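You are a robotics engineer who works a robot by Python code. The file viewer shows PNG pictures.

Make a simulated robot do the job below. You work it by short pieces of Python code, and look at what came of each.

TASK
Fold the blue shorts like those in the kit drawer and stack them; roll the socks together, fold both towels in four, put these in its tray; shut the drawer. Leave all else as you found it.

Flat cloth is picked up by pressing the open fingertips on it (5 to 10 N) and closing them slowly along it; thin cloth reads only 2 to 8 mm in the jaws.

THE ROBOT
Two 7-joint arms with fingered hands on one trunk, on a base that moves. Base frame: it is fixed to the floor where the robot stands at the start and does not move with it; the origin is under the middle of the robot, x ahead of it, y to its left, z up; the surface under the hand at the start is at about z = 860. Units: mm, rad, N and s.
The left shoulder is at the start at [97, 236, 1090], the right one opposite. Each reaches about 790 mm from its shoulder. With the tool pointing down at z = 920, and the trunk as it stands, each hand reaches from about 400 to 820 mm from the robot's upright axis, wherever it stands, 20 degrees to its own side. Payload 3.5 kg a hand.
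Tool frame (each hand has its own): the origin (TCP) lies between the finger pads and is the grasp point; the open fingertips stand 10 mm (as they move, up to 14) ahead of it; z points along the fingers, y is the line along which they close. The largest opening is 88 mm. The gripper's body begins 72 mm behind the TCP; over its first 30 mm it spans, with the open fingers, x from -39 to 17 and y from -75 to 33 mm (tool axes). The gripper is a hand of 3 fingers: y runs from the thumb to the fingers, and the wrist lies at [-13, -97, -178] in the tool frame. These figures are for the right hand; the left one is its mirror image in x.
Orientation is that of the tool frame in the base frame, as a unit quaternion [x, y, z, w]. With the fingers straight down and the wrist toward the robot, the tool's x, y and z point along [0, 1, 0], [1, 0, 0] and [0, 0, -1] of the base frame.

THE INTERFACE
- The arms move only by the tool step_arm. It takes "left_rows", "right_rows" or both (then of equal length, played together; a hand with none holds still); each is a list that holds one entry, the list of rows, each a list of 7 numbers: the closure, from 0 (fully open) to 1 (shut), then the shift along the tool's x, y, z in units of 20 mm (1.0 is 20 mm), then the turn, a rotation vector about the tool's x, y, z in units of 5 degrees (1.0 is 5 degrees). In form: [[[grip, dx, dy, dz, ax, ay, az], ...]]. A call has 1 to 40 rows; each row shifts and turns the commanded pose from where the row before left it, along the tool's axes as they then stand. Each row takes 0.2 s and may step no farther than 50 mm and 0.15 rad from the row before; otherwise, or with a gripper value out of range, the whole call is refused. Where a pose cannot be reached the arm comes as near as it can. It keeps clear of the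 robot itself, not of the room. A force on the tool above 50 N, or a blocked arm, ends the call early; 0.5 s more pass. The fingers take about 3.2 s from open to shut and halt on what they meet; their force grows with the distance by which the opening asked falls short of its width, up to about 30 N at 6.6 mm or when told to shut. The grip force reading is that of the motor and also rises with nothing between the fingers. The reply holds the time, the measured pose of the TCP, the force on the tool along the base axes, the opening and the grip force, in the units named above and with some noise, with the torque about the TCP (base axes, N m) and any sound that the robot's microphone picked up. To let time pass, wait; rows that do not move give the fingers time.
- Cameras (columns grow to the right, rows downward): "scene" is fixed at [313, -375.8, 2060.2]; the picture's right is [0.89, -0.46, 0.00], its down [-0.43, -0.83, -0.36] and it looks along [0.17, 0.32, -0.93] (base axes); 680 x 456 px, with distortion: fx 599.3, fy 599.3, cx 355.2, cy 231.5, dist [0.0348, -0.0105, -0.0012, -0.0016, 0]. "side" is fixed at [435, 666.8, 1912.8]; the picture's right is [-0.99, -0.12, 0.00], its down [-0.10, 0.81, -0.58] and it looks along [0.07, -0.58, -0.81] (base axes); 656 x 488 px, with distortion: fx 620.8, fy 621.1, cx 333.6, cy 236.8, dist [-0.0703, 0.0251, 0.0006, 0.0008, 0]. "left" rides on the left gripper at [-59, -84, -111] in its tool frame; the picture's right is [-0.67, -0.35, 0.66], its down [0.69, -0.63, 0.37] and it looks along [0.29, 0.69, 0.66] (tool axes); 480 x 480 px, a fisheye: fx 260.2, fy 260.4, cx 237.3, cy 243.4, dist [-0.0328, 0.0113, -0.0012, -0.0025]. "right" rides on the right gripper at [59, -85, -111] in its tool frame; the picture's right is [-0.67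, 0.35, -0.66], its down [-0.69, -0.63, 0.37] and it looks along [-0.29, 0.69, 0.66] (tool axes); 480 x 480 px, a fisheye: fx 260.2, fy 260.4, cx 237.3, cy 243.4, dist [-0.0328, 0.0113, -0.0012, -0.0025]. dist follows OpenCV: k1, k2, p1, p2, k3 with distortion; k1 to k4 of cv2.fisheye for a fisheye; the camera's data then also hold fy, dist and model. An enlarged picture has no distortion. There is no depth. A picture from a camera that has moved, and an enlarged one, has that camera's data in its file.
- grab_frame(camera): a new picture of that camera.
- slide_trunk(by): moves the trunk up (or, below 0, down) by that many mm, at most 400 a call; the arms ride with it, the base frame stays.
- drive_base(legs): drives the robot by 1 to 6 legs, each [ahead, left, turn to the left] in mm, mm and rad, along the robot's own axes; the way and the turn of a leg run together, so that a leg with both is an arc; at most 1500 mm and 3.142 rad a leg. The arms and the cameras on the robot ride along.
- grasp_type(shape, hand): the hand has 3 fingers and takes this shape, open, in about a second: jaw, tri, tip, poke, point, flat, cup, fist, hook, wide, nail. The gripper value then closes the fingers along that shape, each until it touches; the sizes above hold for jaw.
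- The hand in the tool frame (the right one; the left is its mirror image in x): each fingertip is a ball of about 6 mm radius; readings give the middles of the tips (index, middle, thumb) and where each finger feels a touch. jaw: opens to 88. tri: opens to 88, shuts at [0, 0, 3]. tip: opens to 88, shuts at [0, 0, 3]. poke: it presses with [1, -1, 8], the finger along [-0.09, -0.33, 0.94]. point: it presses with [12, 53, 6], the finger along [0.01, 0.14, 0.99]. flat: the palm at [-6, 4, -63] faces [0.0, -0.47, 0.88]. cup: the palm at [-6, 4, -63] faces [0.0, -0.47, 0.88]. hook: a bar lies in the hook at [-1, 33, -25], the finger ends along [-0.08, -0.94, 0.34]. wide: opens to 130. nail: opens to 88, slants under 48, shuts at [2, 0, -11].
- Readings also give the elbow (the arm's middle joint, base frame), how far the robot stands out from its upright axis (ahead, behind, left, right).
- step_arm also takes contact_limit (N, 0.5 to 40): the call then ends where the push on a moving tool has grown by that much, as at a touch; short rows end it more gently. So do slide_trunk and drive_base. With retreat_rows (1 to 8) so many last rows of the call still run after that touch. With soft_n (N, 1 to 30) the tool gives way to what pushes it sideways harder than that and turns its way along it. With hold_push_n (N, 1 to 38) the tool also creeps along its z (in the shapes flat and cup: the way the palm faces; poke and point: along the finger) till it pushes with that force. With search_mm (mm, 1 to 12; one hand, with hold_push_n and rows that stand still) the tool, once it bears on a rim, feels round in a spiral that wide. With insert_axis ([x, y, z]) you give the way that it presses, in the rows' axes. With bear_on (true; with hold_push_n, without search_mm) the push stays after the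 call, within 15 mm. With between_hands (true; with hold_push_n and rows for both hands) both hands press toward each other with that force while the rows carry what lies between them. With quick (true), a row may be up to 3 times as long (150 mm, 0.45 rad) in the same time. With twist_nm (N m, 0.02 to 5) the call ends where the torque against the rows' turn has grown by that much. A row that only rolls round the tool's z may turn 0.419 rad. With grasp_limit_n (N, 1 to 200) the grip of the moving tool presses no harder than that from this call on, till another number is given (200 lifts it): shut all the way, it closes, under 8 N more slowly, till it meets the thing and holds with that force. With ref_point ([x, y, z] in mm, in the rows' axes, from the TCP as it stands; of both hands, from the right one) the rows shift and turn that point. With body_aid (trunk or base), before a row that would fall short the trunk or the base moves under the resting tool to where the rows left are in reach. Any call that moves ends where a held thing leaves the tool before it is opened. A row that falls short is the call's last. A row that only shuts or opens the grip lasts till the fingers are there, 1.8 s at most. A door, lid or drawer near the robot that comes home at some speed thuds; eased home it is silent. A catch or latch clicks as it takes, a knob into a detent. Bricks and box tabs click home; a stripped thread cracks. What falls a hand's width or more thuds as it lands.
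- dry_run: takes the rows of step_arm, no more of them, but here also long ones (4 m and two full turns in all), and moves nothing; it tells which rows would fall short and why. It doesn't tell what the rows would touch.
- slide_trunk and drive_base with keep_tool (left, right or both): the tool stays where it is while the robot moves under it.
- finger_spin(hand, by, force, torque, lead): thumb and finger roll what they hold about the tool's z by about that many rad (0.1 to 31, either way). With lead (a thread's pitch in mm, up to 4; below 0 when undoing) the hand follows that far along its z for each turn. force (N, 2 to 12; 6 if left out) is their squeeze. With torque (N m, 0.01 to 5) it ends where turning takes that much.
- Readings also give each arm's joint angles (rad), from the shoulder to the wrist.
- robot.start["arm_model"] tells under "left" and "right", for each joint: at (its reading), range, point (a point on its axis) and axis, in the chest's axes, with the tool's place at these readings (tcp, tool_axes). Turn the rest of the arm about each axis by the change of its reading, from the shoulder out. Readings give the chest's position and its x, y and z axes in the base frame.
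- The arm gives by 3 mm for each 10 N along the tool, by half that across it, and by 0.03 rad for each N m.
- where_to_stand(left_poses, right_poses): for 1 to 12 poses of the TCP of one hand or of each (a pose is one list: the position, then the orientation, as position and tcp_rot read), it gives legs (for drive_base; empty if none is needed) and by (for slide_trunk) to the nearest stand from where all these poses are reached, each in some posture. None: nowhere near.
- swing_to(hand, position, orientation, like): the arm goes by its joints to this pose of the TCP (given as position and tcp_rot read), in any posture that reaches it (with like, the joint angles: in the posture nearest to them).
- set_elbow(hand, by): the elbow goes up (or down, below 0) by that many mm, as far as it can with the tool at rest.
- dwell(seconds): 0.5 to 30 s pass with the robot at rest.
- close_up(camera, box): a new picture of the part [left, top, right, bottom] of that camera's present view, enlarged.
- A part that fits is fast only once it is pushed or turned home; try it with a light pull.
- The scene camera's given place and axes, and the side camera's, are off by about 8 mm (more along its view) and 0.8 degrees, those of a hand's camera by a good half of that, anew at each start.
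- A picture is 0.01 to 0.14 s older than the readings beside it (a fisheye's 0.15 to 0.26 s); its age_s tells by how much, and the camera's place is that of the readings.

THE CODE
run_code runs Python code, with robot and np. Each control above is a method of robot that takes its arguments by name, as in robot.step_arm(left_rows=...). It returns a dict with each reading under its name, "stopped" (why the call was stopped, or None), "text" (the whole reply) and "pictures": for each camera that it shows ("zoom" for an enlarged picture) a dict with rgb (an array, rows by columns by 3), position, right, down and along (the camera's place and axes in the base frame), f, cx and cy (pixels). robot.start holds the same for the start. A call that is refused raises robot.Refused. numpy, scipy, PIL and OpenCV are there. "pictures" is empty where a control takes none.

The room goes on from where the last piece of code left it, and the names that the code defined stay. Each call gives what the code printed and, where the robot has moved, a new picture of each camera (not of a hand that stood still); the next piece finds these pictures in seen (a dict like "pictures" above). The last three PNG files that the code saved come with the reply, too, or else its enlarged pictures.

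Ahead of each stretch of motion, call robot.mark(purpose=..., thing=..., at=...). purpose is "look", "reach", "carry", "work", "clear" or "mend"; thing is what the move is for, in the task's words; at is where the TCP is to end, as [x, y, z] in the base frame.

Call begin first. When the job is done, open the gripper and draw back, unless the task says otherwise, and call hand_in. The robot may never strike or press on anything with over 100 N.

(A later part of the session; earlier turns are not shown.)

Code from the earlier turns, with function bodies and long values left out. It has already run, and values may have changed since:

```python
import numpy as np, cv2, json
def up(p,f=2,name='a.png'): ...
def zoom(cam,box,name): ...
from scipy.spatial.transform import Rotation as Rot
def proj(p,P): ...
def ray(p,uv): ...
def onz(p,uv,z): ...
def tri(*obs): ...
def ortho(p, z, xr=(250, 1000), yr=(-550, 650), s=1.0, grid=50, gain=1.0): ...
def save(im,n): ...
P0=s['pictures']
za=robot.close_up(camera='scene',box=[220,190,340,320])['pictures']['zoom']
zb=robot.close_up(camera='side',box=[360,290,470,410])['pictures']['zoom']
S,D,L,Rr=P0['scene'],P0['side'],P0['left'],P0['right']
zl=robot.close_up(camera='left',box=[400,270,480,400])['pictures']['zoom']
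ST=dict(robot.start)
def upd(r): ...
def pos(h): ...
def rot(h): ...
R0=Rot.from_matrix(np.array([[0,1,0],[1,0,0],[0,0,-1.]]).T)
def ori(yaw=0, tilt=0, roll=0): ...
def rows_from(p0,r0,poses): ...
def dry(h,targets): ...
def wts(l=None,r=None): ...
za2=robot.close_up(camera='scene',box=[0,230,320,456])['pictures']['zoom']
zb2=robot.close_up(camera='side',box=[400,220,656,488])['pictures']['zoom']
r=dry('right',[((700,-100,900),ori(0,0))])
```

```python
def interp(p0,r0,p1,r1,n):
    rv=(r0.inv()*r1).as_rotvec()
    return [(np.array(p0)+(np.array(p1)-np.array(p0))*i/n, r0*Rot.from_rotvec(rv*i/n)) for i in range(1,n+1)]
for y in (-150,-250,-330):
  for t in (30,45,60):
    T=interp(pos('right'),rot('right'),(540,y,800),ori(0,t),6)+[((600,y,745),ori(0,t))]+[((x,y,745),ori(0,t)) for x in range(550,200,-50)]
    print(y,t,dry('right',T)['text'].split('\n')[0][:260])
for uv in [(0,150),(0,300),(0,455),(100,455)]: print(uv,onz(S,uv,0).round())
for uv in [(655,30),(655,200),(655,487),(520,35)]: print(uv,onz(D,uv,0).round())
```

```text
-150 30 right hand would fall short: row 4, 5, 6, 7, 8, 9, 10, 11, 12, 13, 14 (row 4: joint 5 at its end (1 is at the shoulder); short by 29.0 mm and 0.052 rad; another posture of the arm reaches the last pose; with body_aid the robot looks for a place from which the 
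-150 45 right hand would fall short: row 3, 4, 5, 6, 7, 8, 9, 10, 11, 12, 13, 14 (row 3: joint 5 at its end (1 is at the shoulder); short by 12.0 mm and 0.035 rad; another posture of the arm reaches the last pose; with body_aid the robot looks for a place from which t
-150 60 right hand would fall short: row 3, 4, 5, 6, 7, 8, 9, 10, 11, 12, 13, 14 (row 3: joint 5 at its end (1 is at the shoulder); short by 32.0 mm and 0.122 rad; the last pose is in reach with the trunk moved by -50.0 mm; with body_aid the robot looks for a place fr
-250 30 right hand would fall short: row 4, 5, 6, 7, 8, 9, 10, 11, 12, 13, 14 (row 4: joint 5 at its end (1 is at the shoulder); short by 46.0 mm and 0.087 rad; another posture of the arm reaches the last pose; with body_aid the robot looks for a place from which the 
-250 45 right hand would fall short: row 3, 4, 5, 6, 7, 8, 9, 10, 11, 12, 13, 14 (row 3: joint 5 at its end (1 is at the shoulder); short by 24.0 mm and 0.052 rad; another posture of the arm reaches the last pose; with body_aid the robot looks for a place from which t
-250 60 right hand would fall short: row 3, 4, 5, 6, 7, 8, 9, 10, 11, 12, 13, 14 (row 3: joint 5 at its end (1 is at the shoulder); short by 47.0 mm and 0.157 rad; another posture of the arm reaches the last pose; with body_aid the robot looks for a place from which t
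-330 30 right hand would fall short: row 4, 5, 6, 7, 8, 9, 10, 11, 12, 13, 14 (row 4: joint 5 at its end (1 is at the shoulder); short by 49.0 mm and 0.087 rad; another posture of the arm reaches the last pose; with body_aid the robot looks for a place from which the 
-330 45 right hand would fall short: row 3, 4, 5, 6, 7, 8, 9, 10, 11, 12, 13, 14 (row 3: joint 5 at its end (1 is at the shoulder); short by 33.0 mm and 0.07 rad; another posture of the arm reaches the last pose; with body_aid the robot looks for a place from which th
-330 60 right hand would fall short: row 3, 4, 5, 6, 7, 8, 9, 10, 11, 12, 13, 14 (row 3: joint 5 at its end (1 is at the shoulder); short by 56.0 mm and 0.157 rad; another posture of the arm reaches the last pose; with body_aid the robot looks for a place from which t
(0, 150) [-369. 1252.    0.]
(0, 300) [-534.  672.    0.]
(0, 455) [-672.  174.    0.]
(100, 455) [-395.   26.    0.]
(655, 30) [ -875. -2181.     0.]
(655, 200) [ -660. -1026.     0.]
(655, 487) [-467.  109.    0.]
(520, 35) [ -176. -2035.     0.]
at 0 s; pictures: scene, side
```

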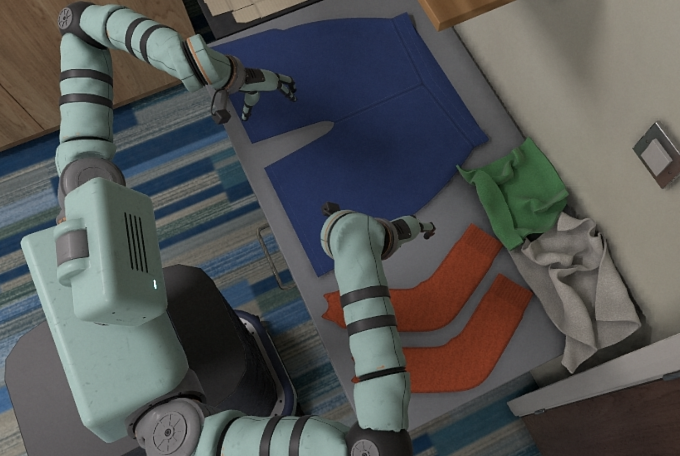

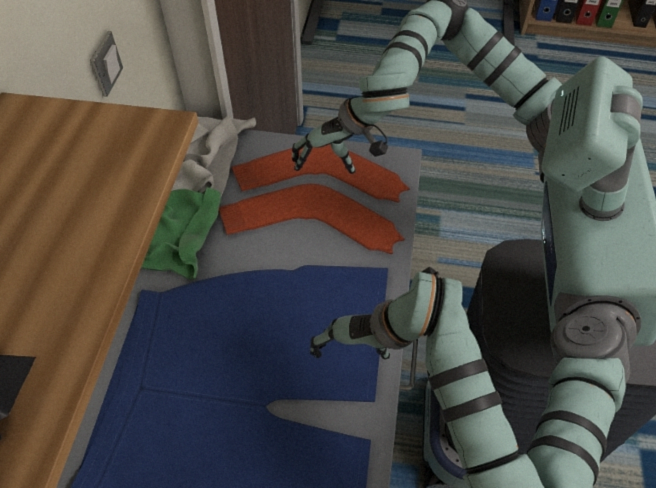

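```python
from scipy.optimize import least_squares
AM=robot.start['arm_model']
def rodr(a,t):
    K=np.array([[0,-a[2],a[1]],[a[2],0,-a[0]],[-a[1],a[0],0]]); return np.eye(3)+np.sin(t)*K+(1-np.cos(t))*K@K
MM={h:dict(at=np.array(AM[h]['at']),rng=np.array(AM[h]['range']),pt=np.array(AM[h]['point']),ax=np.array([np.array(a)/np.linalg.norm(a) for a in AM[h]['axis']]),tcp=np.array(AM[h]['tcp']),R=np.array(AM[h]['tool_axes']).T) for h in('left','right')}
def chest(): return np.array(ST['chest position'],float),np.array(ST['chest axes'],float).T
def fk(h,q,ch=None,full=False):
    m=MM[h]; c,C=ch if ch is not None else chest()
    R=C.copy();t=c.copy();pts=[];axs=[]
    for i in range(7):
        pts.append(R@m['pt'][i]+t);axs.append(R@m['ax'][i])
        Ri=rodr(m['ax'][i],q[i]-m['at'][i]); t=t+R@(m['pt'][i]-Ri@m['pt'][i]); R=R@Ri
    p=R@m['tcp']+t; Rt=R@m['R']
    if full: return p,Rt,np.array(pts),np.array(axs)
    return p,Rt
def ik(h,p,r,q0,ch=None,it=60,center=0.0):
    m=MM[h]; q=np.array(q0,float); Rt=r.as_matrix(); lo=m['rng'][:,0]+0.02;hi=m['rng'][:,1]-0.02
    for k in range(it):
        pp,RR,pts,axs=fk(h,q,ch,True)
        e=np.r_[np.array(p)-pp,300*Rot.from_matrix(Rt@RR.T).as_rotvec()]
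        if np.linalg.norm(e)<0.3 and (center==0 or k>25): break
        J=np.vstack([np.cross(axs,pp-pts).T,300*axs.T])
        free=np.ones(7,bool)
        for _ in range(3):
            Jf=J*free; Ji=Jf.T@np.linalg.inv(Jf@Jf.T+25*np.eye(6)); dq=Ji@e
            if center and k<20: dq+=(np.eye(7)-Ji@Jf)@(free*center*-((q-(lo+hi)/2)/((hi-lo)/2))**3)
            bad=((q+dq<lo)&(q<=lo+1e-6))|((q+dq>hi)&(q>=hi-1e-6))
            if not (bad&free).any(): break
            free&=~bad
        n=np.abs(dq).max()
        if n>0.3:dq*=0.3/n
        q=np.clip(q+dq,lo,hi)
    return q,float(np.linalg.norm(e))
def margin(h,q): m=MM[h]['rng']; return float(np.minimum(q-m[:,0],m[:,1]-q).min())
def iks(h,p,r,ch=None,n=30,seed=0):
    rg=np.random.default_rng(seed); m=MM[h]['rng']; out=[]
    for i in range(n):
        q,e=ik(h,p,r,rg.uniform(m[:,0],m[:,1]),ch,100,0.3)
        if e<1 and not any(np.abs(q-o).max()<0.5 for o in out): out.append(q)
    return out
for h in('left','right'):
    p,R,pts,ax=fk(h,ST[h+'_joint angles'],full=True); print(h,p.round(),pts.round().tolist())
    print(np.round(np.linalg.norm(np.diff(pts,axis=0),axis=1)))
for nm,(p,o) in dict(handle=((600,-250,745),ori(0,45)),table=((600,-150,862),ori(0,0)),table_yaw=((600,-100,862),ori(60,0)),table_yaw90=((600,0,862),ori(90,0))).items():
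    print(nm)
    for q in iks('right',p,o): print('  ',q.round(2),'elbow',fk('right',q,full=True)[2][3].round(),'m',round(margin('right',q),2))
```

```text
left [ 448.  260. 1071.] [[74.0, 173.0, 1079.0], [97.0, 236.0, 1090.0], [124.0, 320.0, 1106.0], [212.0, 507.0, 1158.0], [271.0, 441.0, 1196.0], [351.0, 272.0, 1249.0], [384.0, 272.0, 1205.0]]
[ 67.  90. 213.  96. 194.  55.]
right [ 533.  -99. 1074.] [[74.0, -173.0, 1079.0], [98.0, -232.0, 1102.0], [164.0, -283.0, 1136.0], [333.0, -379.0, 1221.0], [383.0, -299.0, 1239.0], [435.0, -112.0, 1252.0], [468.0, -112.0, 1208.0]]
[ 67.  90. 213.  96. 194.  55.]
handle
   [ 1.68 -0.38  2.52  1.73  1.   -1.53 -1.8 ] elbow [327. -64. 994.] m 0.02
   [ 0.86  1.03 -1.29  1.74 -0.39 -1.19  2.4 ] elbow [ 255. -456.  952.] m 0.61
   [ 0.39 -0.33  0.54  1.72 -2.6   0.59  1.93] elbow [ 142. -149.  797.] m 0.07
   [ 1.66  0.79 -2.48  1.73  0.17 -1.71 -2.98] elbow [ 375. -353. 1073.] m 0.02
   [ 0.54  0.87 -0.81  1.73  2.13  0.91 -1.63] elbow [ 198. -443.  886.] m 0.73
   [ 0.31 -0.15  0.31  1.72  0.62 -0.45 -0.56] elbow [ 127. -198.  782.] m 0.25
   [ 0.53  0.86 -0.79  1.73 -0.53 -0.9   1.98] elbow [ 196. -441.  884.] m 0.78
   [ 0.26  0.3  -0.12  1.71 -0.3  -0.42  0.81] elbow [ 125. -321.  790.] m 0.7
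table
   [ 2.35  0.7  -2.54  1.76  1.21 -0.5   2.04] elbow [ 353. -273. 1259.] m 0.03
   [ 1.66  1.02 -1.51  1.78 -2.54  1.27 -2.14] elbow [ 353. -396. 1114.] m 0.32
   [ 2.12  0.91 -2.17  1.77 -2.28  0.83 -1.71] elbow [ 357. -340. 1212.] m 0.4
   [ 0.9   0.33 -0.22  1.75  0.95 -2.12  1.21] elbow [ 305. -290.  875.] m 0.73
   [ 1.58  1.01 -1.4   1.78  1.3  -1.34  1.69] elbow [ 351. -400. 1096.] m 0.73
   [ 0.94 -0.26  0.34  1.75  2.09  2.05  2.31] elbow [ 275. -133.  867.] m 0.14
table_yaw
   [ 2.2  -0.29  2.43  1.48 -0.62 -1.62 -1.42] elbow [ 334.  -47. 1138.] m 0.11
   [ 1.28  0.84 -0.9   1.49 -2.04  1.24  2.55] elbow [ 350. -382. 1014.] m 0.45
   [ 2.25  0.69 -2.55  1.48 -2.58 -0.43 -1.38] elbow [ 367. -277. 1232.] m 0.02
   [ 1.71  0.97 -1.6   1.5   2.09 -0.74 -0.11] elbow [ 362. -379. 1121.] m 0.77
   [ 1.03  0.01  0.26  1.47  1.28 -2.29  0.06] elbow [ 319. -198.  887.] m 0.41
   [ 2.15  0.8  -2.33  1.48 -0.22  0.39  1.99] elbow [ 368. -312. 1212.] m 0.23
   [ 1.24 -0.34  0.82  1.48  2.1   2.42  1.02] elbow [ 314. -101.  928.] m 0.07
   [ 2.08 -0.38  2.21  1.49  1.61  1.79  0.75] elbow [ 329.  -37. 1104.] m 0.02
   [ 1.06  0.55 -0.39  1.47  1.61 -1.7   0.15] elbow [ 337. -332.  932.] m 0.95
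table_yaw90
   [ 2.16 -0.25  2.52  1.05 -0.81 -1.71 -1.46] elbow [ 343.  -58. 1131.] m 0.04
   [ 1.54  0.55 -1.13  1.06 -1.65  1.32  1.88] elbow [ 393. -282. 1046.] m 0.96
   [ 2.15  0.39 -2.51  1.05 -2.46 -0.95 -1.41] elbow [ 386. -196. 1186.] m 0.05
   [ 1.45  0.5  -0.92  1.06  2.1  -1.46 -0.44] elbow [ 389. -276. 1020.] m 0.76
   [ 1.26 -0.05  0.19  1.04  1.39 -2.25 -0.31] elbow [ 350. -161.  942.] m 0.35
   [ 1.83  0.6  -1.73  1.06 -0.92  1.01  1.77] elbow [ 398. -270. 1119.] m 0.84
   [ 1.52 -0.38  1.07  1.06  1.99  2.37  0.69] elbow [331. -72. 989.] m 0.02
   [ 2.   -0.38  2.1   1.06  1.49  1.96  0.6 ] elbow [ 334.  -44. 1086.] m 0.03
at 0 s; pictures: none, as the robot has not moved
```

```python
for y in (150,250,320):
  for t in (35,50,65):
    T=interp(pos('left'),rot('left'),(540,y,800),ori(0,t),8)+[((610,y,750),ori(0,t))]+[((x,y,750),ori(0,t)) for x in range(560,200,-50)]
    print(y,t,dry('left',T)['text'].split('\n')[0][:230])
```

```text
150 35 every row is in reach
150 50 left hand would fall short: row 17 (row 17: the arm would meet the robot's body; short by 41.0 mm and 0.0 rad; no clear posture reaches the last pose from here; it does with the base -100.0 mm ahead and 0.0 to the left; it does wi
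150 65 left hand would fall short: row 16, 17 (row 16: the arm would meet the robot's body; short by 45.0 mm and 0.0 rad; no clear posture reaches the last pose from here; it does with the base -100.0 mm ahead and 0.0 to the left; it doe
250 35 every row is in reach
250 50 every row is in reach
250 65 every row is in reach
320 35 every row is in reach
320 50 every row is in reach
320 65 every row is in reach
at 0 s; pictures: scene, side
```

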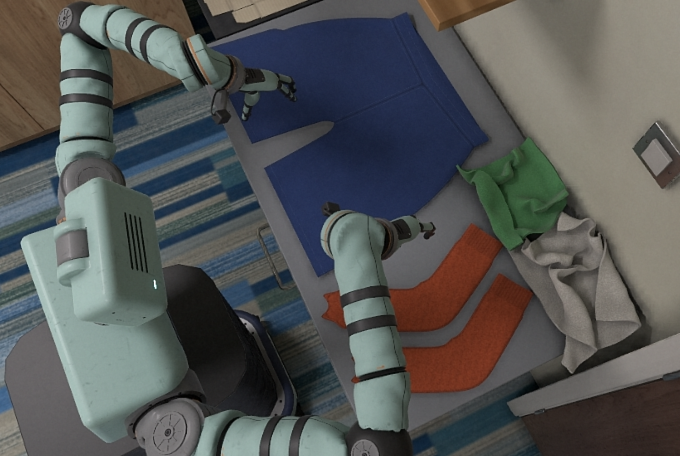

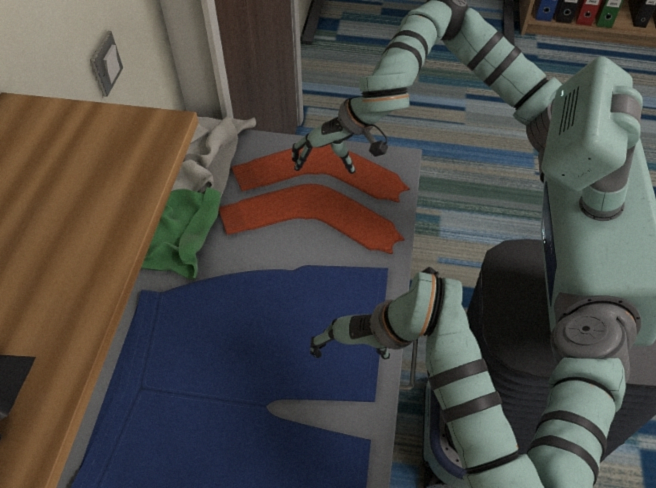

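```python
from scipy.ndimage import uniform_filter1d
from scipy.spatial.transform import Slerp
GR={'left':0.0,'right':0.0}
def gap2g(gap): return float(np.clip(1-gap/88.,0,1))
def status(r=None,hs=('left','right')):
    if r is not None: print('stopped:',r.get('stopped'),'| t',r.get('time'), {k:v for k,v in r.items() if k not in robot.start and k not in('text','pictures')})
    for h in hs:
        print(h,'p',ST[h+'_position'],'F',ST[h+'_ft_force'],'gap',ST[h+'_finger_gap'],'gf',ST[h+'_grasp_force'],'q',np.round(ST[h+'_joint angles'],2).tolist(),'el',ST[h+'_elbow'])
    print('base',ST['robot x, y, heading'],'trunk',ST['trunk travel left (down, up)'])
def seglen(a,b,v,w): return max(np.linalg.norm(np.array(a[0])-np.array(b[0]))/v,(a[1].inv()*b[1]).magnitude()/w,1e-3)
def plan(W,v=35,w=0.11,blend=1.6,start=None):
    # W: {hand:[(p,rot,grip),...]}; equal counts are kept in step
    hs=list(W); K={h:[(start[h] if start else (pos(h),rot(h),GR[h]))]+[(np.array(p,float),r,g) for p,r,g in W[h]] for h in hs}
    same=len({len(K[h]) for h in hs})==1
    Ls={h:np.array([seglen(K[h][i],K[h][i+1],v,w) for i in range(len(K[h])-1)]) for h in hs}
    if same:
        Lm=np.max([Ls[h] for h in hs],0); Ls={h:Lm for h in hs}
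    tot=max(Ls[h].sum() for h in hs); N=int(np.ceil(tot+1.5)); ra=min(1.5,N/2)
    tt=np.linspace(0,N,2001); vel=np.minimum(1,np.minimum(tt,N-tt)/ra)+1e-6; u=np.cumsum(vel);u=(u-u[0])/(u[-1]-u[0]); U=np.interp(np.arange(1,N+1),tt,u)
    out={}
    for h in hs:
        sK=np.r_[0,np.cumsum(Ls[h])]/Ls[h].sum(); sd=np.linspace(0,1,801)
        P=np.stack([np.interp(sd,sK,[k[0][j] for k in K[h]]) for j in range(3)],1)
        wn=min(399,int(blend/max(Ls[h].sum(),1e-3)*800))|1
        if wn>2 and len(sK)>2:
            Pp=np.vstack([2*P[0]-P[400:0:-1],P,2*P[-1]-P[-2:-402:-1]]); P=uniform_filter1d(Pp,wn,axis=0)[400:-400]
        sl=Slerp(sK,Rot.concatenate([k[1] for k in K[h]]))
        out[h]=[(np.array([np.interp(x,sd,P[:,j]) for j in range(3)]),sl(min(max(x,0),sK[-1])),K[h][int(min(len(sK)-1,max(1,np.searchsorted(sK,x-1e-9))))][2]) for x in U]
    return out
def torows(PL): return {h:rows_from(pos(h),rot(h),PL[h]) for h in PL}
def check(PL):
    RW=torows(PL); n=len(next(iter(RW.values())))
    if n>40:
        idx=np.unique(np.linspace(0,n-1,40).round().astype(int)); RW=torows({h:[PL[h][i] for i in idx] for h in PL})
    t=robot.dry_run(**{h+'_rows':[RW[h]] for h in RW})['text']
    return [l for l in t.split('\n') if 'fingertips' not in l]
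def play(PL,force=False,tail=0,**kw):
    c=check(PL)
    if any('short' in l for l in c):
        print('DRY:',c)
        if not force: raise RuntimeError('would fall short')
    RW=torows(PL)
    for h in RW: RW[h]+= [[RW[h][-1][0],0,0,0,0,0,0]]*tail
    n=len(next(iter(RW.values())))
    for i in range(0,n,40):
        r=upd(robot.step_arm(**{h+'_rows':[RW[h][i:i+40]] for h in RW},**kw))
        for h in RW: GR[h]=RW[h][min(n,i+40)-1][0]
        if r['stopped']: print('STOP',r['stopped']); break
    return r
def go(left=None,right=None,v=35,w=0.11,blend=1.6,**kw):
    W={h:x for h,x in(('left',left),('right',right)) if x}
    return play(plan(W,v,w,blend),**kw)
def mark(purpose,thing,at): robot.mark(purpose=purpose,thing=thing,at=[float(x) for x in at])
def base(): return np.array(ST['robot x, y, heading'],float)
def drive_to(x,y,hd=None,**kw):
    b=base(); hd=b[2] if hd is None else hd; dth=hd-b[2]; a=b[2]+dth/2; d=np.array([x,y])-b[:2]
    k=1 if abs(dth)<1e-4 else (dth/2)/np.sin(dth/2)
    return upd(robot.drive_base(legs=[[float(k*(d[0]*np.cos(a)+d[1]*np.sin(a))),float(k*(-d[0]*np.sin(a)+d[1]*np.cos(a))),float(dth)]],**kw))
def grab(c): 
    r=robot.grab_frame(camera=c); return r['pictures'][c]
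def cu(c,box): return robot.close_up(camera=c,box=[int(b) for b in box])['pictures']['zoom']
mark('reach','kit drawer handle',[338,110,750])
r=drive_to(-300,-130); status(r)
```

```text
stopped: None | t 2.6 {}
left p [156.7, 128.3, 1069.6] F [0.6, 1.4, -0.8] gap 87.7 gf 0.1 q [1.4, 1.61, -0.57, 2.26, 2.08, -1.86, 1.65] el [-82.0, 375.0, 1159.0]
right p [240.1, -230.5, 1071.8] F [-0.4, -0.5, -0.1] gap 87.7 gf 0.0 q [2.06, 1.07, -1.32, 1.9, -2.3, 1.76, -2.37] el [39.0, -510.0, 1222.0]
base [-292.8, -131.0, -0.001] trunk [-167.0, 287.0]
at 3 s; pictures: scene, right, left, side
```

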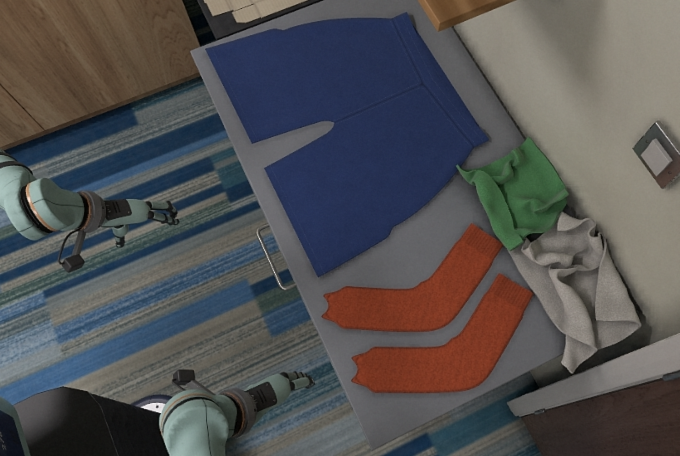

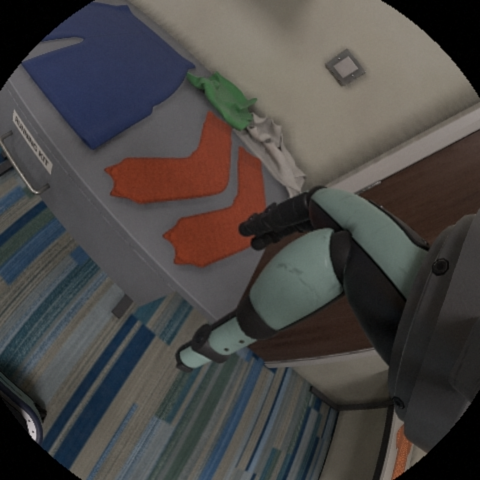

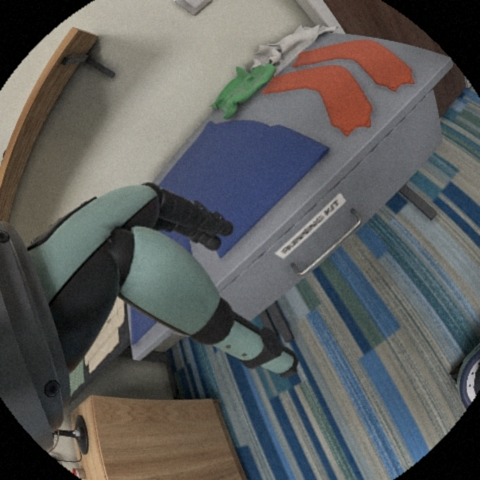

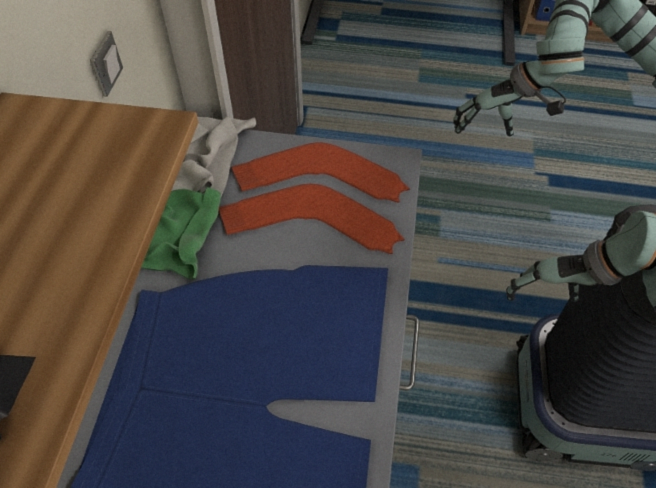

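```python
P1=dict(seen); ST1=dict(ST)
def tips(h,st=None):
    st=st or ST; return np.array(st[h+'_position'])+Rot.from_quat(st[h+'_tcp_rot']).apply(np.array(st[h+'_fingertips']))
def draw(p,pts,col=(255,255,0)):
    im=np.ascontiguousarray(p['rgb'].copy())
    for u in proj(p,np.array(pts,float)):
        if u[0]>-900: cv2.drawMarker(im,(int(round(u[0])),int(round(u[1]))),col,cv2.MARKER_CROSS,9,1)
    return im
def tile(ims,cols=2):
    H=max(i.shape[0] for i in ims);Wd=max(i.shape[1] for i in ims); rows=int(np.ceil(len(ims)/cols)); o=np.zeros((H*rows,Wd*cols,3),np.uint8)
    for k,i in enumerate(ims): o[(k//cols)*H:(k//cols)*H+i.shape[0],(k%cols)*Wd:(k%cols)*Wd+i.shape[1]]=i
    return o
def cuat(c,P,half=40):
    u=proj(seen[c],np.array(P,float)); H,Wd=seen[c]['rgb'].shape[:2]; hw=half*Wd/H
    x0=np.clip(u[0]-hw,0,Wd-2*hw); y0=np.clip(u[1]-half,0,H-2*half)
    return cu(c,[x0,y0,x0+2*hw,y0+2*half])
Z={}
for c in('scene','side'):
    for h in('left','right'): Z[c,h]=cuat(c,pos(h),40)
save(tile([draw(Z[c,h],tips(h)) for c in('scene','side') for h in('left','right')]),'a.png')
Z['hs']=cuat('scene',(345,105,750),42);Z['hd']=cuat('side',(345,105,750),48);Z['hl']=cu('left',[270,185,380,295]);Z['hr']=cu('right',[0,100,100,200])
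save(tile([Z[k]['rgb'] for k in('hs','hd','hl','hr')]),'b.png')
```

```text
at 3 s; pictures: a.png, b.png
```

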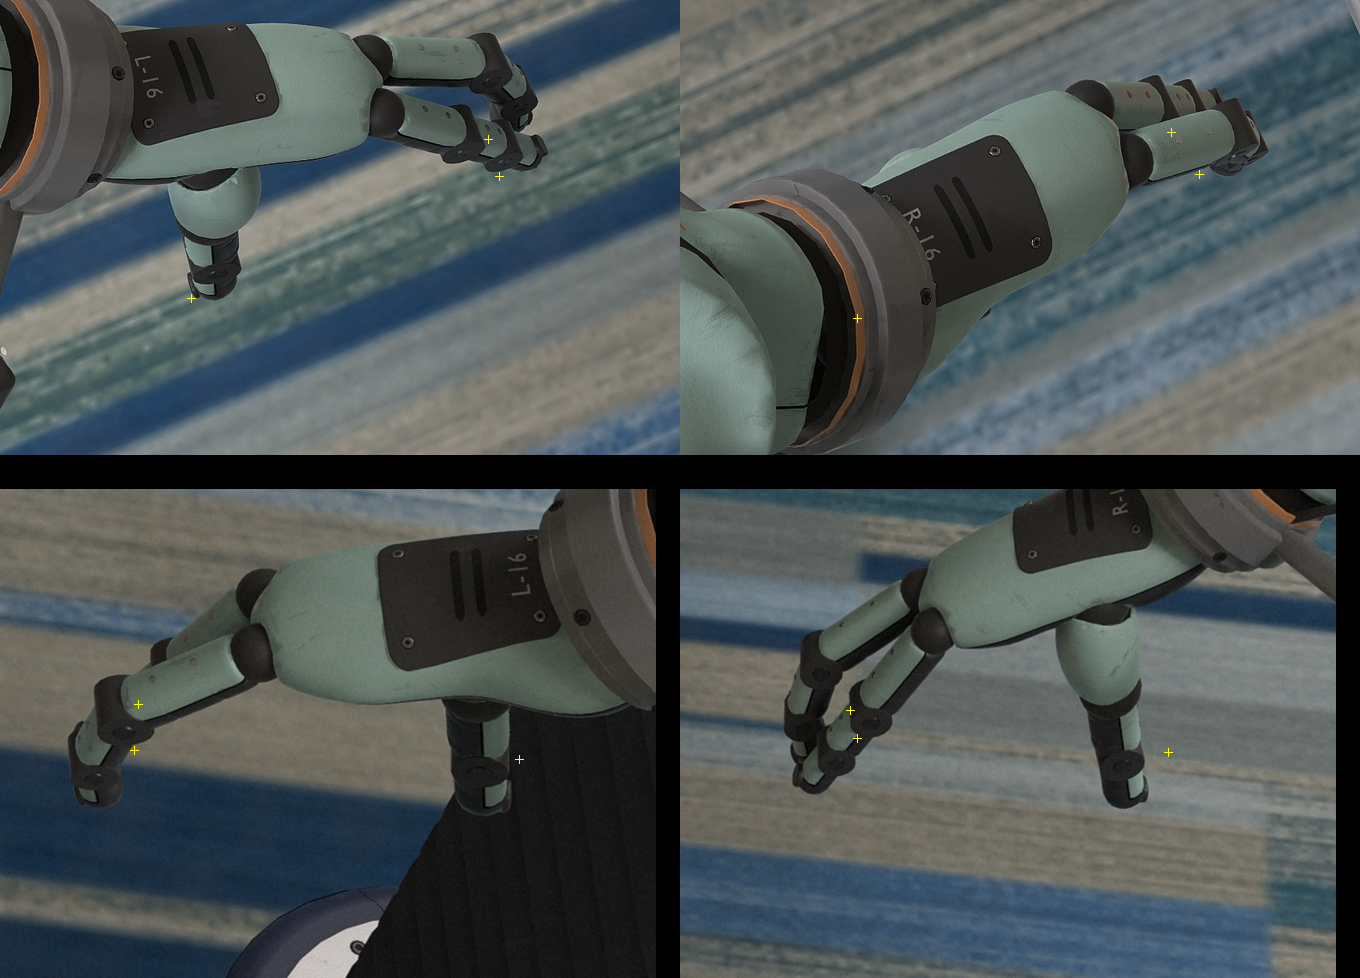

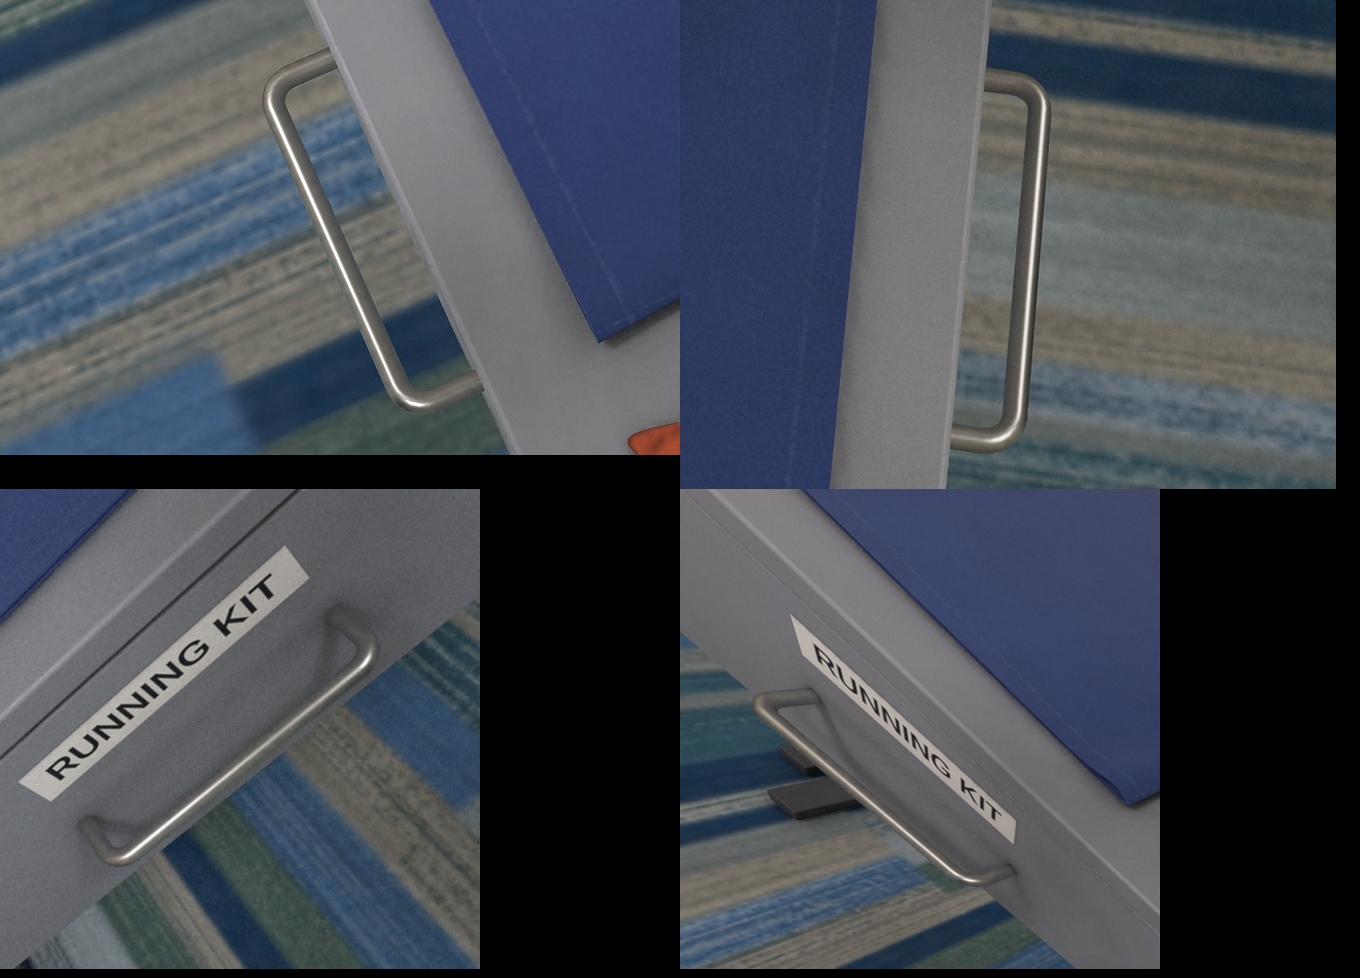

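```python
Z['s1']=cu('scene',[180,0,520,228]);Z['s2']=cu('scene',[270,215,630,456])
Z['d1']=cu('side',[110,120,440,366]);Z['d2']=cu('side',[110,242,440,488])
Z['l1']=cu('left',[190,20,460,290]);Z['r1']=cu('right',[0,0,290,290])
save(tile([Z[k]['rgb'] for k in('s1','s2','d1','d2')]),'a.png')
save(tile([cv2.resize(Z[k]['rgb'],None,fx=1.5,fy=1.5,interpolation=cv2.INTER_CUBIC) for k in('l1','r1')]),'b.png')
```

```text
at 3 s; pictures: a.png, b.png
```

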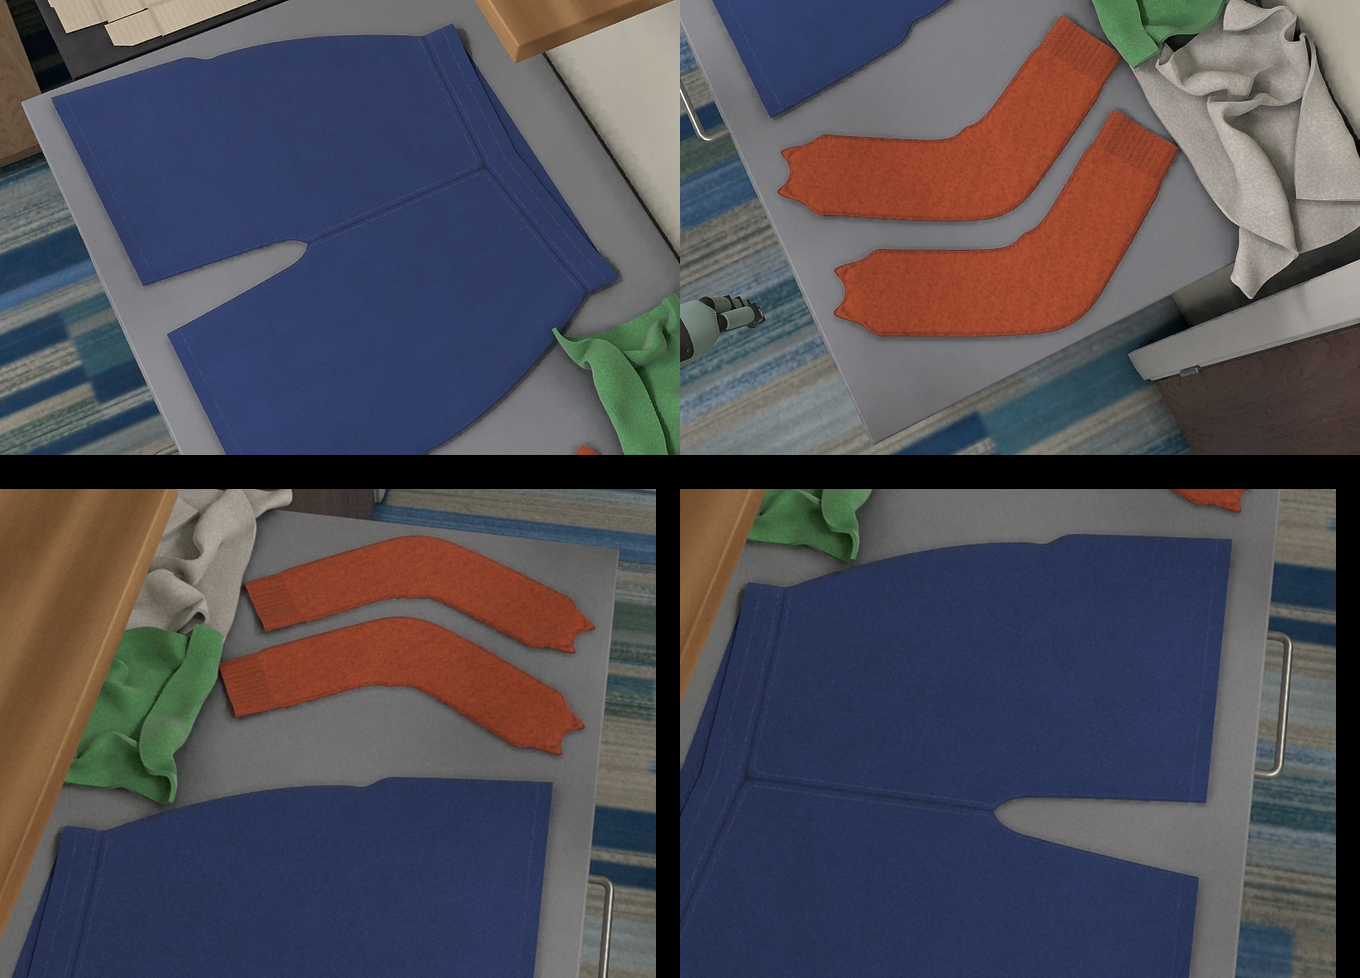

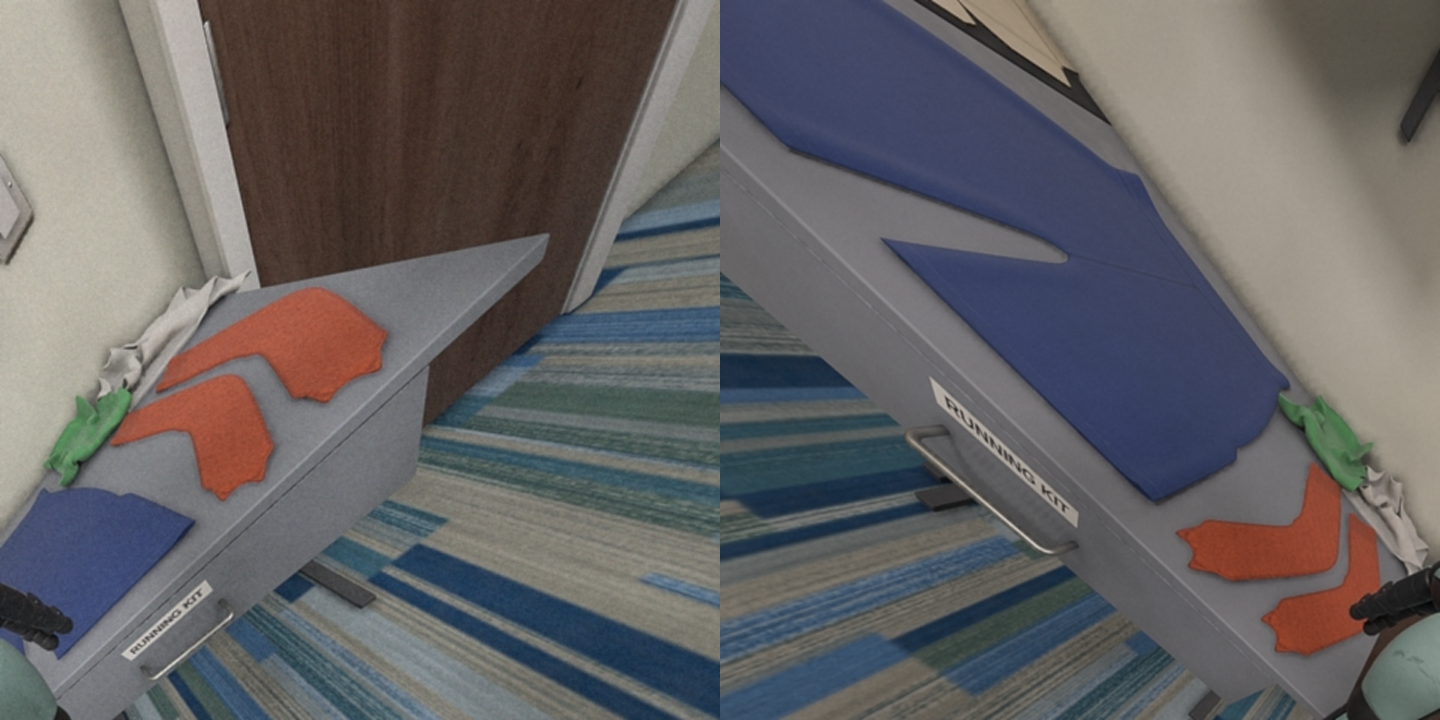

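```python
CAL={c:np.zeros(6) for c in('scene','side','left','right')}
def cor(p,c,x=None):
    x=CAL[c] if x is None else x
    B=np.stack([p['right'],p['down'],p['along']],1); U,_,Vt=np.linalg.svd(B); B=U@Vt
    B2=B@Rot.from_rotvec(x[3:]).as_matrix()
    q=dict(p); q['position']=np.array(p['position'])+B@x[:3]; q['right'],q['down'],q['along']=B2[:,0],B2[:,1],B2[:,2]; return q
def sc(u,f,ox=0,oy=0): return ((u[0]-ox+0.5)/f-0.5,(u[1]-oy+0.5)/f-0.5)
s1=lambda u:('scene',Z['s1'],u); s2=lambda u:('scene',Z['s2'],(u[0]-680,u[1])); d1=lambda u:('side',Z['d1'],(u[0],u[1]-489)); d2=lambda u:('side',Z['d2'],(u[0]-680,u[1]-489))
l1=lambda u:('left',Z['l1'],sc(u,1.5)); r1=lambda u:('right',Z['r1'],sc(u,1.5,720))
L0=lambda u:('left',P0['left'],sc(u,2)); R0_=lambda u:('right',P0['right'],sc(u,2)); S0=lambda u:('scene',P0['scene'],sc(u,2)); D0=lambda u:('side',P0['side'],sc(u,2))
hs=lambda u:('scene',Z['hs'],u); hd=lambda u:('side',Z['hd'],(u[0]-680,u[1])); hl=lambda u:('left',Z['hl'],(u[0],u[1]-489)); hr=lambda u:('right',Z['hr'],(u[0]-680,u[1]-489))
FE={
'crotch':[s1((307,243)),d2((994,810)),L0((575,519)),r1((1068,259))],
'Rin':[s1((167,333)),d2((1206,802)),L0((752,704)),r1((881,238))],
'Lin':[s1((143,285)),d2((1198,878)),L0((657,767))],
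'Rout':[s2((772,118)),d2((1231,539)),hs((599,342)),hr((1128,805)),l1((195,521)),R0_((28,736))],
'Lout':[s1((52,98)),L0((384,889))],
'Rwaist':[s1((620,279)),d2((746,583)),R0_((335,242)),L0((568,223))],
'Lwaist':[s1((454,24)),R0_((153,55))],
'sk1a':[s2((1062,15)),d1((236,717)),R0_((367,425)),L0((741,165))],
'sk2a':[s2((1117,109)),d1((263,631)),R0_((462,531)),L0((806,110))],
'sk1t':[s2((777,192)),d1((585,727)),R0_((113,861))],
'sk1u':[s2((780,151)),d1((562,755)),R0_((77,791)),l1((224,501)),r1((1176,534))],
'sk2u':[s2((834,270)),d1((574,653)),R0_((269,917)),l1((326,402)),r1((1262,619))],
'tFR':[s2((873,444)),d1((618,549)),l1((549,234))],
'tFL':[s1((21,103)),L0((390,922))],
'hA':[hs((276,86)),hd((1008,435)),hl((118,856)),hr((762,702))],
'hB':[hs((408,399)),hd((1033,88)),hl((369,651)),hr((973,880))],
'lab1':[hl((18,782)),hr((790,613))],'lab2':[hl((285,546)),hr((1016,821))],'lab3':[hl((309,577)),hr((1014,844))],
'hAw':[hl((88,822)),hr((812,695))],'hBw':[hl((337,612)),hr((1014,871))],
}
tl,tr=tips('left',ST1),tips('right',ST1); tl0,tr0=tips('left',robot.start),tips('right',robot.start)
KN=[(tl[2],('scene',Z['scene','left'],(213,283))),(tl[0],('scene',Z['scene','left'],(530,155))),(tl[1],('scene',Z['scene','left'],(514,116))),
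(tl[1],('side',Z['side','left'],(98,301))),(tl[2],('side',Z['side','left'],(483,307))),
(tr[0],('side',Z['side','right'],(132,289))),(tr[2],('side',Z['side','right'],(447,302))),
(tl0[2],S0((491,234))),(tl0[0],S0((587,196))),(tr0[2],D0((704,339))),(tr0[0],D0((595,333))),(tl0[2],D0((771,711))),(tl0[1],D0((632,706))),
(tl0[2],L0((574,728))),(tl0[0],L0((451,456))),(tl0[1],L0((428,485))),(tr0[2],R0_((374,720))),(tr0[0],R0_((493,458))),(tr0[1],R0_((516,486)))]
cams=list(CAL); names=list(FE)
X0=np.array([tri(*[(p,u) for c,p,u in FE[n]])[0] for n in names])
def res(x):
    C={c:x[6*i:6*i+6] for i,c in enumerate(cams)}; X=x[24:].reshape(-1,3); r=[]
    def e(P,ob,sg):
        c,p,u=ob; o,d=ray(cor(p,c,C[c]),u); return np.cross(P-o,d)/(sg*(0.4+np.linalg.norm(P-o)/1200))
    for n,P in zip(names,X):
        for ob in FE[n]: r+=list(e(P,ob,1.5))
    for P,ob in KN: r+=list(e(P,ob,2.0))
    for c in cams:
        k=1 if c in('scene','side') else .55
        r+=list(C[c][:3]/(np.array([5,5,9])*k))+list(C[c][3:]/(0.009*k))
    r.append((X[names.index('tFR')][2]-X[names.index('tFL')][2])/1.); r.append((X[names.index('hA')][2]-X[names.index('hB')][2])/1.)
    return np.array(r)
sol=least_squares(res,np.r_[np.zeros(24),X0.ravel()],loss='soft_l1',x_scale=np.r_[np.tile([1,1,1,.001,.001,.001],4),np.ones(X0.size)])
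for i,c in enumerate(cams): CAL[c]=sol.x[6*i:6*i+6]; print(c,CAL[c][:3].round(1),np.degrees(CAL[c][3:]).round(2))
for n in names: print(n,tri(*[(cor(p,c),u) for c,p,u in FE[n]]))
print([round(float(np.linalg.norm(np.cross(P-ray(cor(p,c),u)[0],ray(cor(p,c),u)[1]))),1) for P,(c,p,u) in KN])
```

```text
scene [-0.2  1.9  2.5] [-0.31 -0.39  0.17]
side [-0.6 -4.8 -5.5] [0.3  0.46 0.2 ]
left [-0.1  3.9  5.4] [-0.48 -0.02  0.11]
right [ 1.3  2.7 -1.5] [-0.56  0.42 -0.57]
crotch (array([594.5, 285.8, 860.9]), [1.9, 0.8, 1.1, 0.9])
Rin (array([405.3, 257. , 863.2]), [0.5, 0.7, 0.6, 0.4])
Lin (array([407.2, 326. , 862.5]), [0.8, 0.8, 1.2])
Rout (array([400. , -26.3, 864.4]), [1.1, 0.8, 0.7, 1.3, 0.6, 1.0])
Lout (array([414. , 603. , 869.8]), [0.2, 0.2])
Rwaist (array([884.6,  83.4, 863.9]), [3.3, 0.8, 2.7, 1.4])
Lwaist (array([891.9, 471.4, 870.7]), [1.0, 1.0])
sk1a (array([742.5, -71.3, 863. ]), [1.1, 1.2, 0.2, 0.5])
sk2a (array([ 737.9, -194.4,  860. ]), [2.0, 0.6, 1.3, 0.5])
sk1t (array([ 368.9, -102.7,  861.8]), [0.3, 0.4, 0.1])
sk1u (array([392.1, -65. , 860.2]), [1.4, 0.7, 1.2, 0.4, 0.8])
sk2u (array([ 385.9, -204.5,  860.9]), [1.5, 0.7, 0.7, 0.4, 0.9])
tFR (array([ 340.7, -373.6,  856.8]), [1.0, 1.4, 0.6])
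tFL (array([380. , 617.8, 864.9]), [1.1, 1.1])
hA (array([333.5, 174.7, 751.4]), [1.8, 0.7, 1.3, 1.4])
hB (array([327.4,  20.6, 751.2]), [1.6, 1.5, 1.0, 1.0])
lab1 (array([361.8, 177.4, 815.3]), [0.4, 0.4])
lab2 (array([355.9,  17. , 813.7]), [0.2, 0.2])
lab3 (array([355.8,  16.8, 784.8]), [0.1, 0.1])
hAw (array([359.5, 175.8, 752.4]), [0.2, 0.2])
hBw (array([357.2,  15.9, 746. ]), [0.0, 0.0])
[2.1, 2.5, 1.0, 2.3, 2.0, 3.3, 1.5, 1.0, 2.7, 1.4, 3.1, 2.3, 1.9, 0.9, 0.7, 0.6, 0.6, 0.7, 0.4]
at 3 s; pictures: none, as the robot has not moved
```

```python
def V(c): return cor(seen[c],c)
def G(c): return cor(grab(c),c)
def CU(c,box): return cor(cu(c,box),c)
YAW=-2.27
ex=np.array([np.cos(np.radians(YAW)),np.sin(np.radians(YAW)),0]); ey=np.array([-ex[1],ex[0],0]); ez=np.array([0,0,1.])
HB=np.array([328.3,115,750.5]); oH=ori(YAW,70); zH=oH.apply([0,0,1])
g=gap2g(34)
W=[((235,122,850),ori(YAW,48),g),(HB-zH*45,oH,g)]
print(dry('left',interp(pos('left'),rot('left'),W[0][0],W[0][1],6)+[(HB-zH*45,oH),(HB+zH*7,oH)]+[(HB+zH*7-ex*d,oH) for d in range(50,401,50)])['text'])
mark('reach','kit drawer handle',HB+zH*7)
r=go(left=W,blend=3); status(r,['left'])
```

```text
every row is in reach
left fingertips at the last pose, as now bent (base frame): [[-47.0, 125.0, 795.0], [-45.0, 139.0, 796.0], [-81.0, 131.0, 702.0]]
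stopped: None | t 6.2 {"left joints allow a turn about the tool's z of": [1.745, -2.269]}
left p [286.2, 116.7, 766.3] F [1.9, -0.3, 1.6] gap 34.3 gf 0.0 q [0.45, 0.81, -0.85, 1.6, -1.23, -1.14, 2.62] el [-117.0, 300.0, 865.0]
base [-292.7, -131.0, -0.001] trunk [-167.0, 287.0]
at 6 s; pictures: scene, left, side
```

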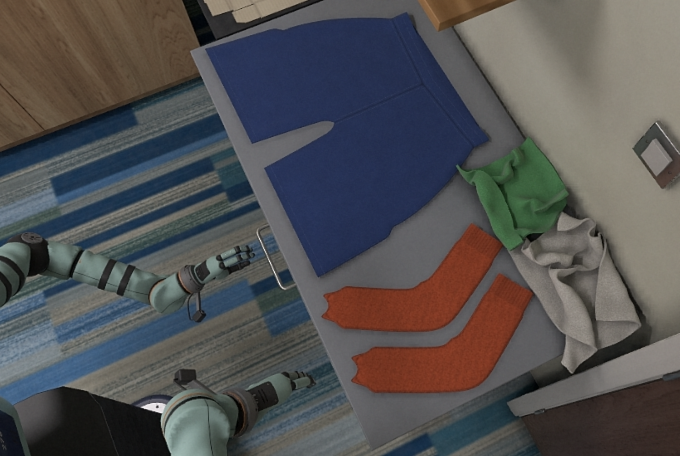

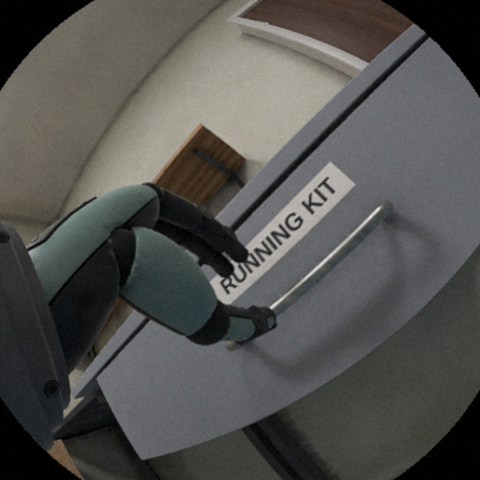

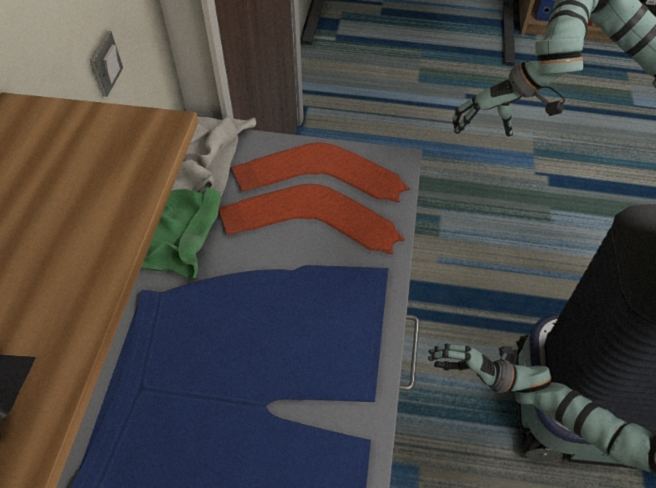

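```python
print(ST['left_fingertips'], tips('left').round(1))
zl=CU('left',[200,150,420,370])
print(tri((V('left'),(384,211)),*[(cor(p,c),u) for c,p,u in FE['hB']]))
bar=[HB+ey*t for t in range(-90,61,15)]
a=draw(zl,bar+list(tips('left'))); 
zd=cor(cuat('side',(320,115,760),40),'side'); b=draw(zd,bar+list(tips('left')))
save(tile([cv2.resize(a,None,fx=1.4,fy=1.4),b]),'a.png')
```

```text
[[-4.9, 22.9, 3.1], [9.2, 22.3, 3.2], [-0.5, -23.9, 2.0]] [[296.8 111.4 786.7]
 [297.3 125.5 786.1]
 [279.8 116.4 743.2]]
(array([327.9,  21.6, 750.3]), [3.4, 1.6, 2.3, 0.9, 1.5])
at 6 s; pictures: a.png
```

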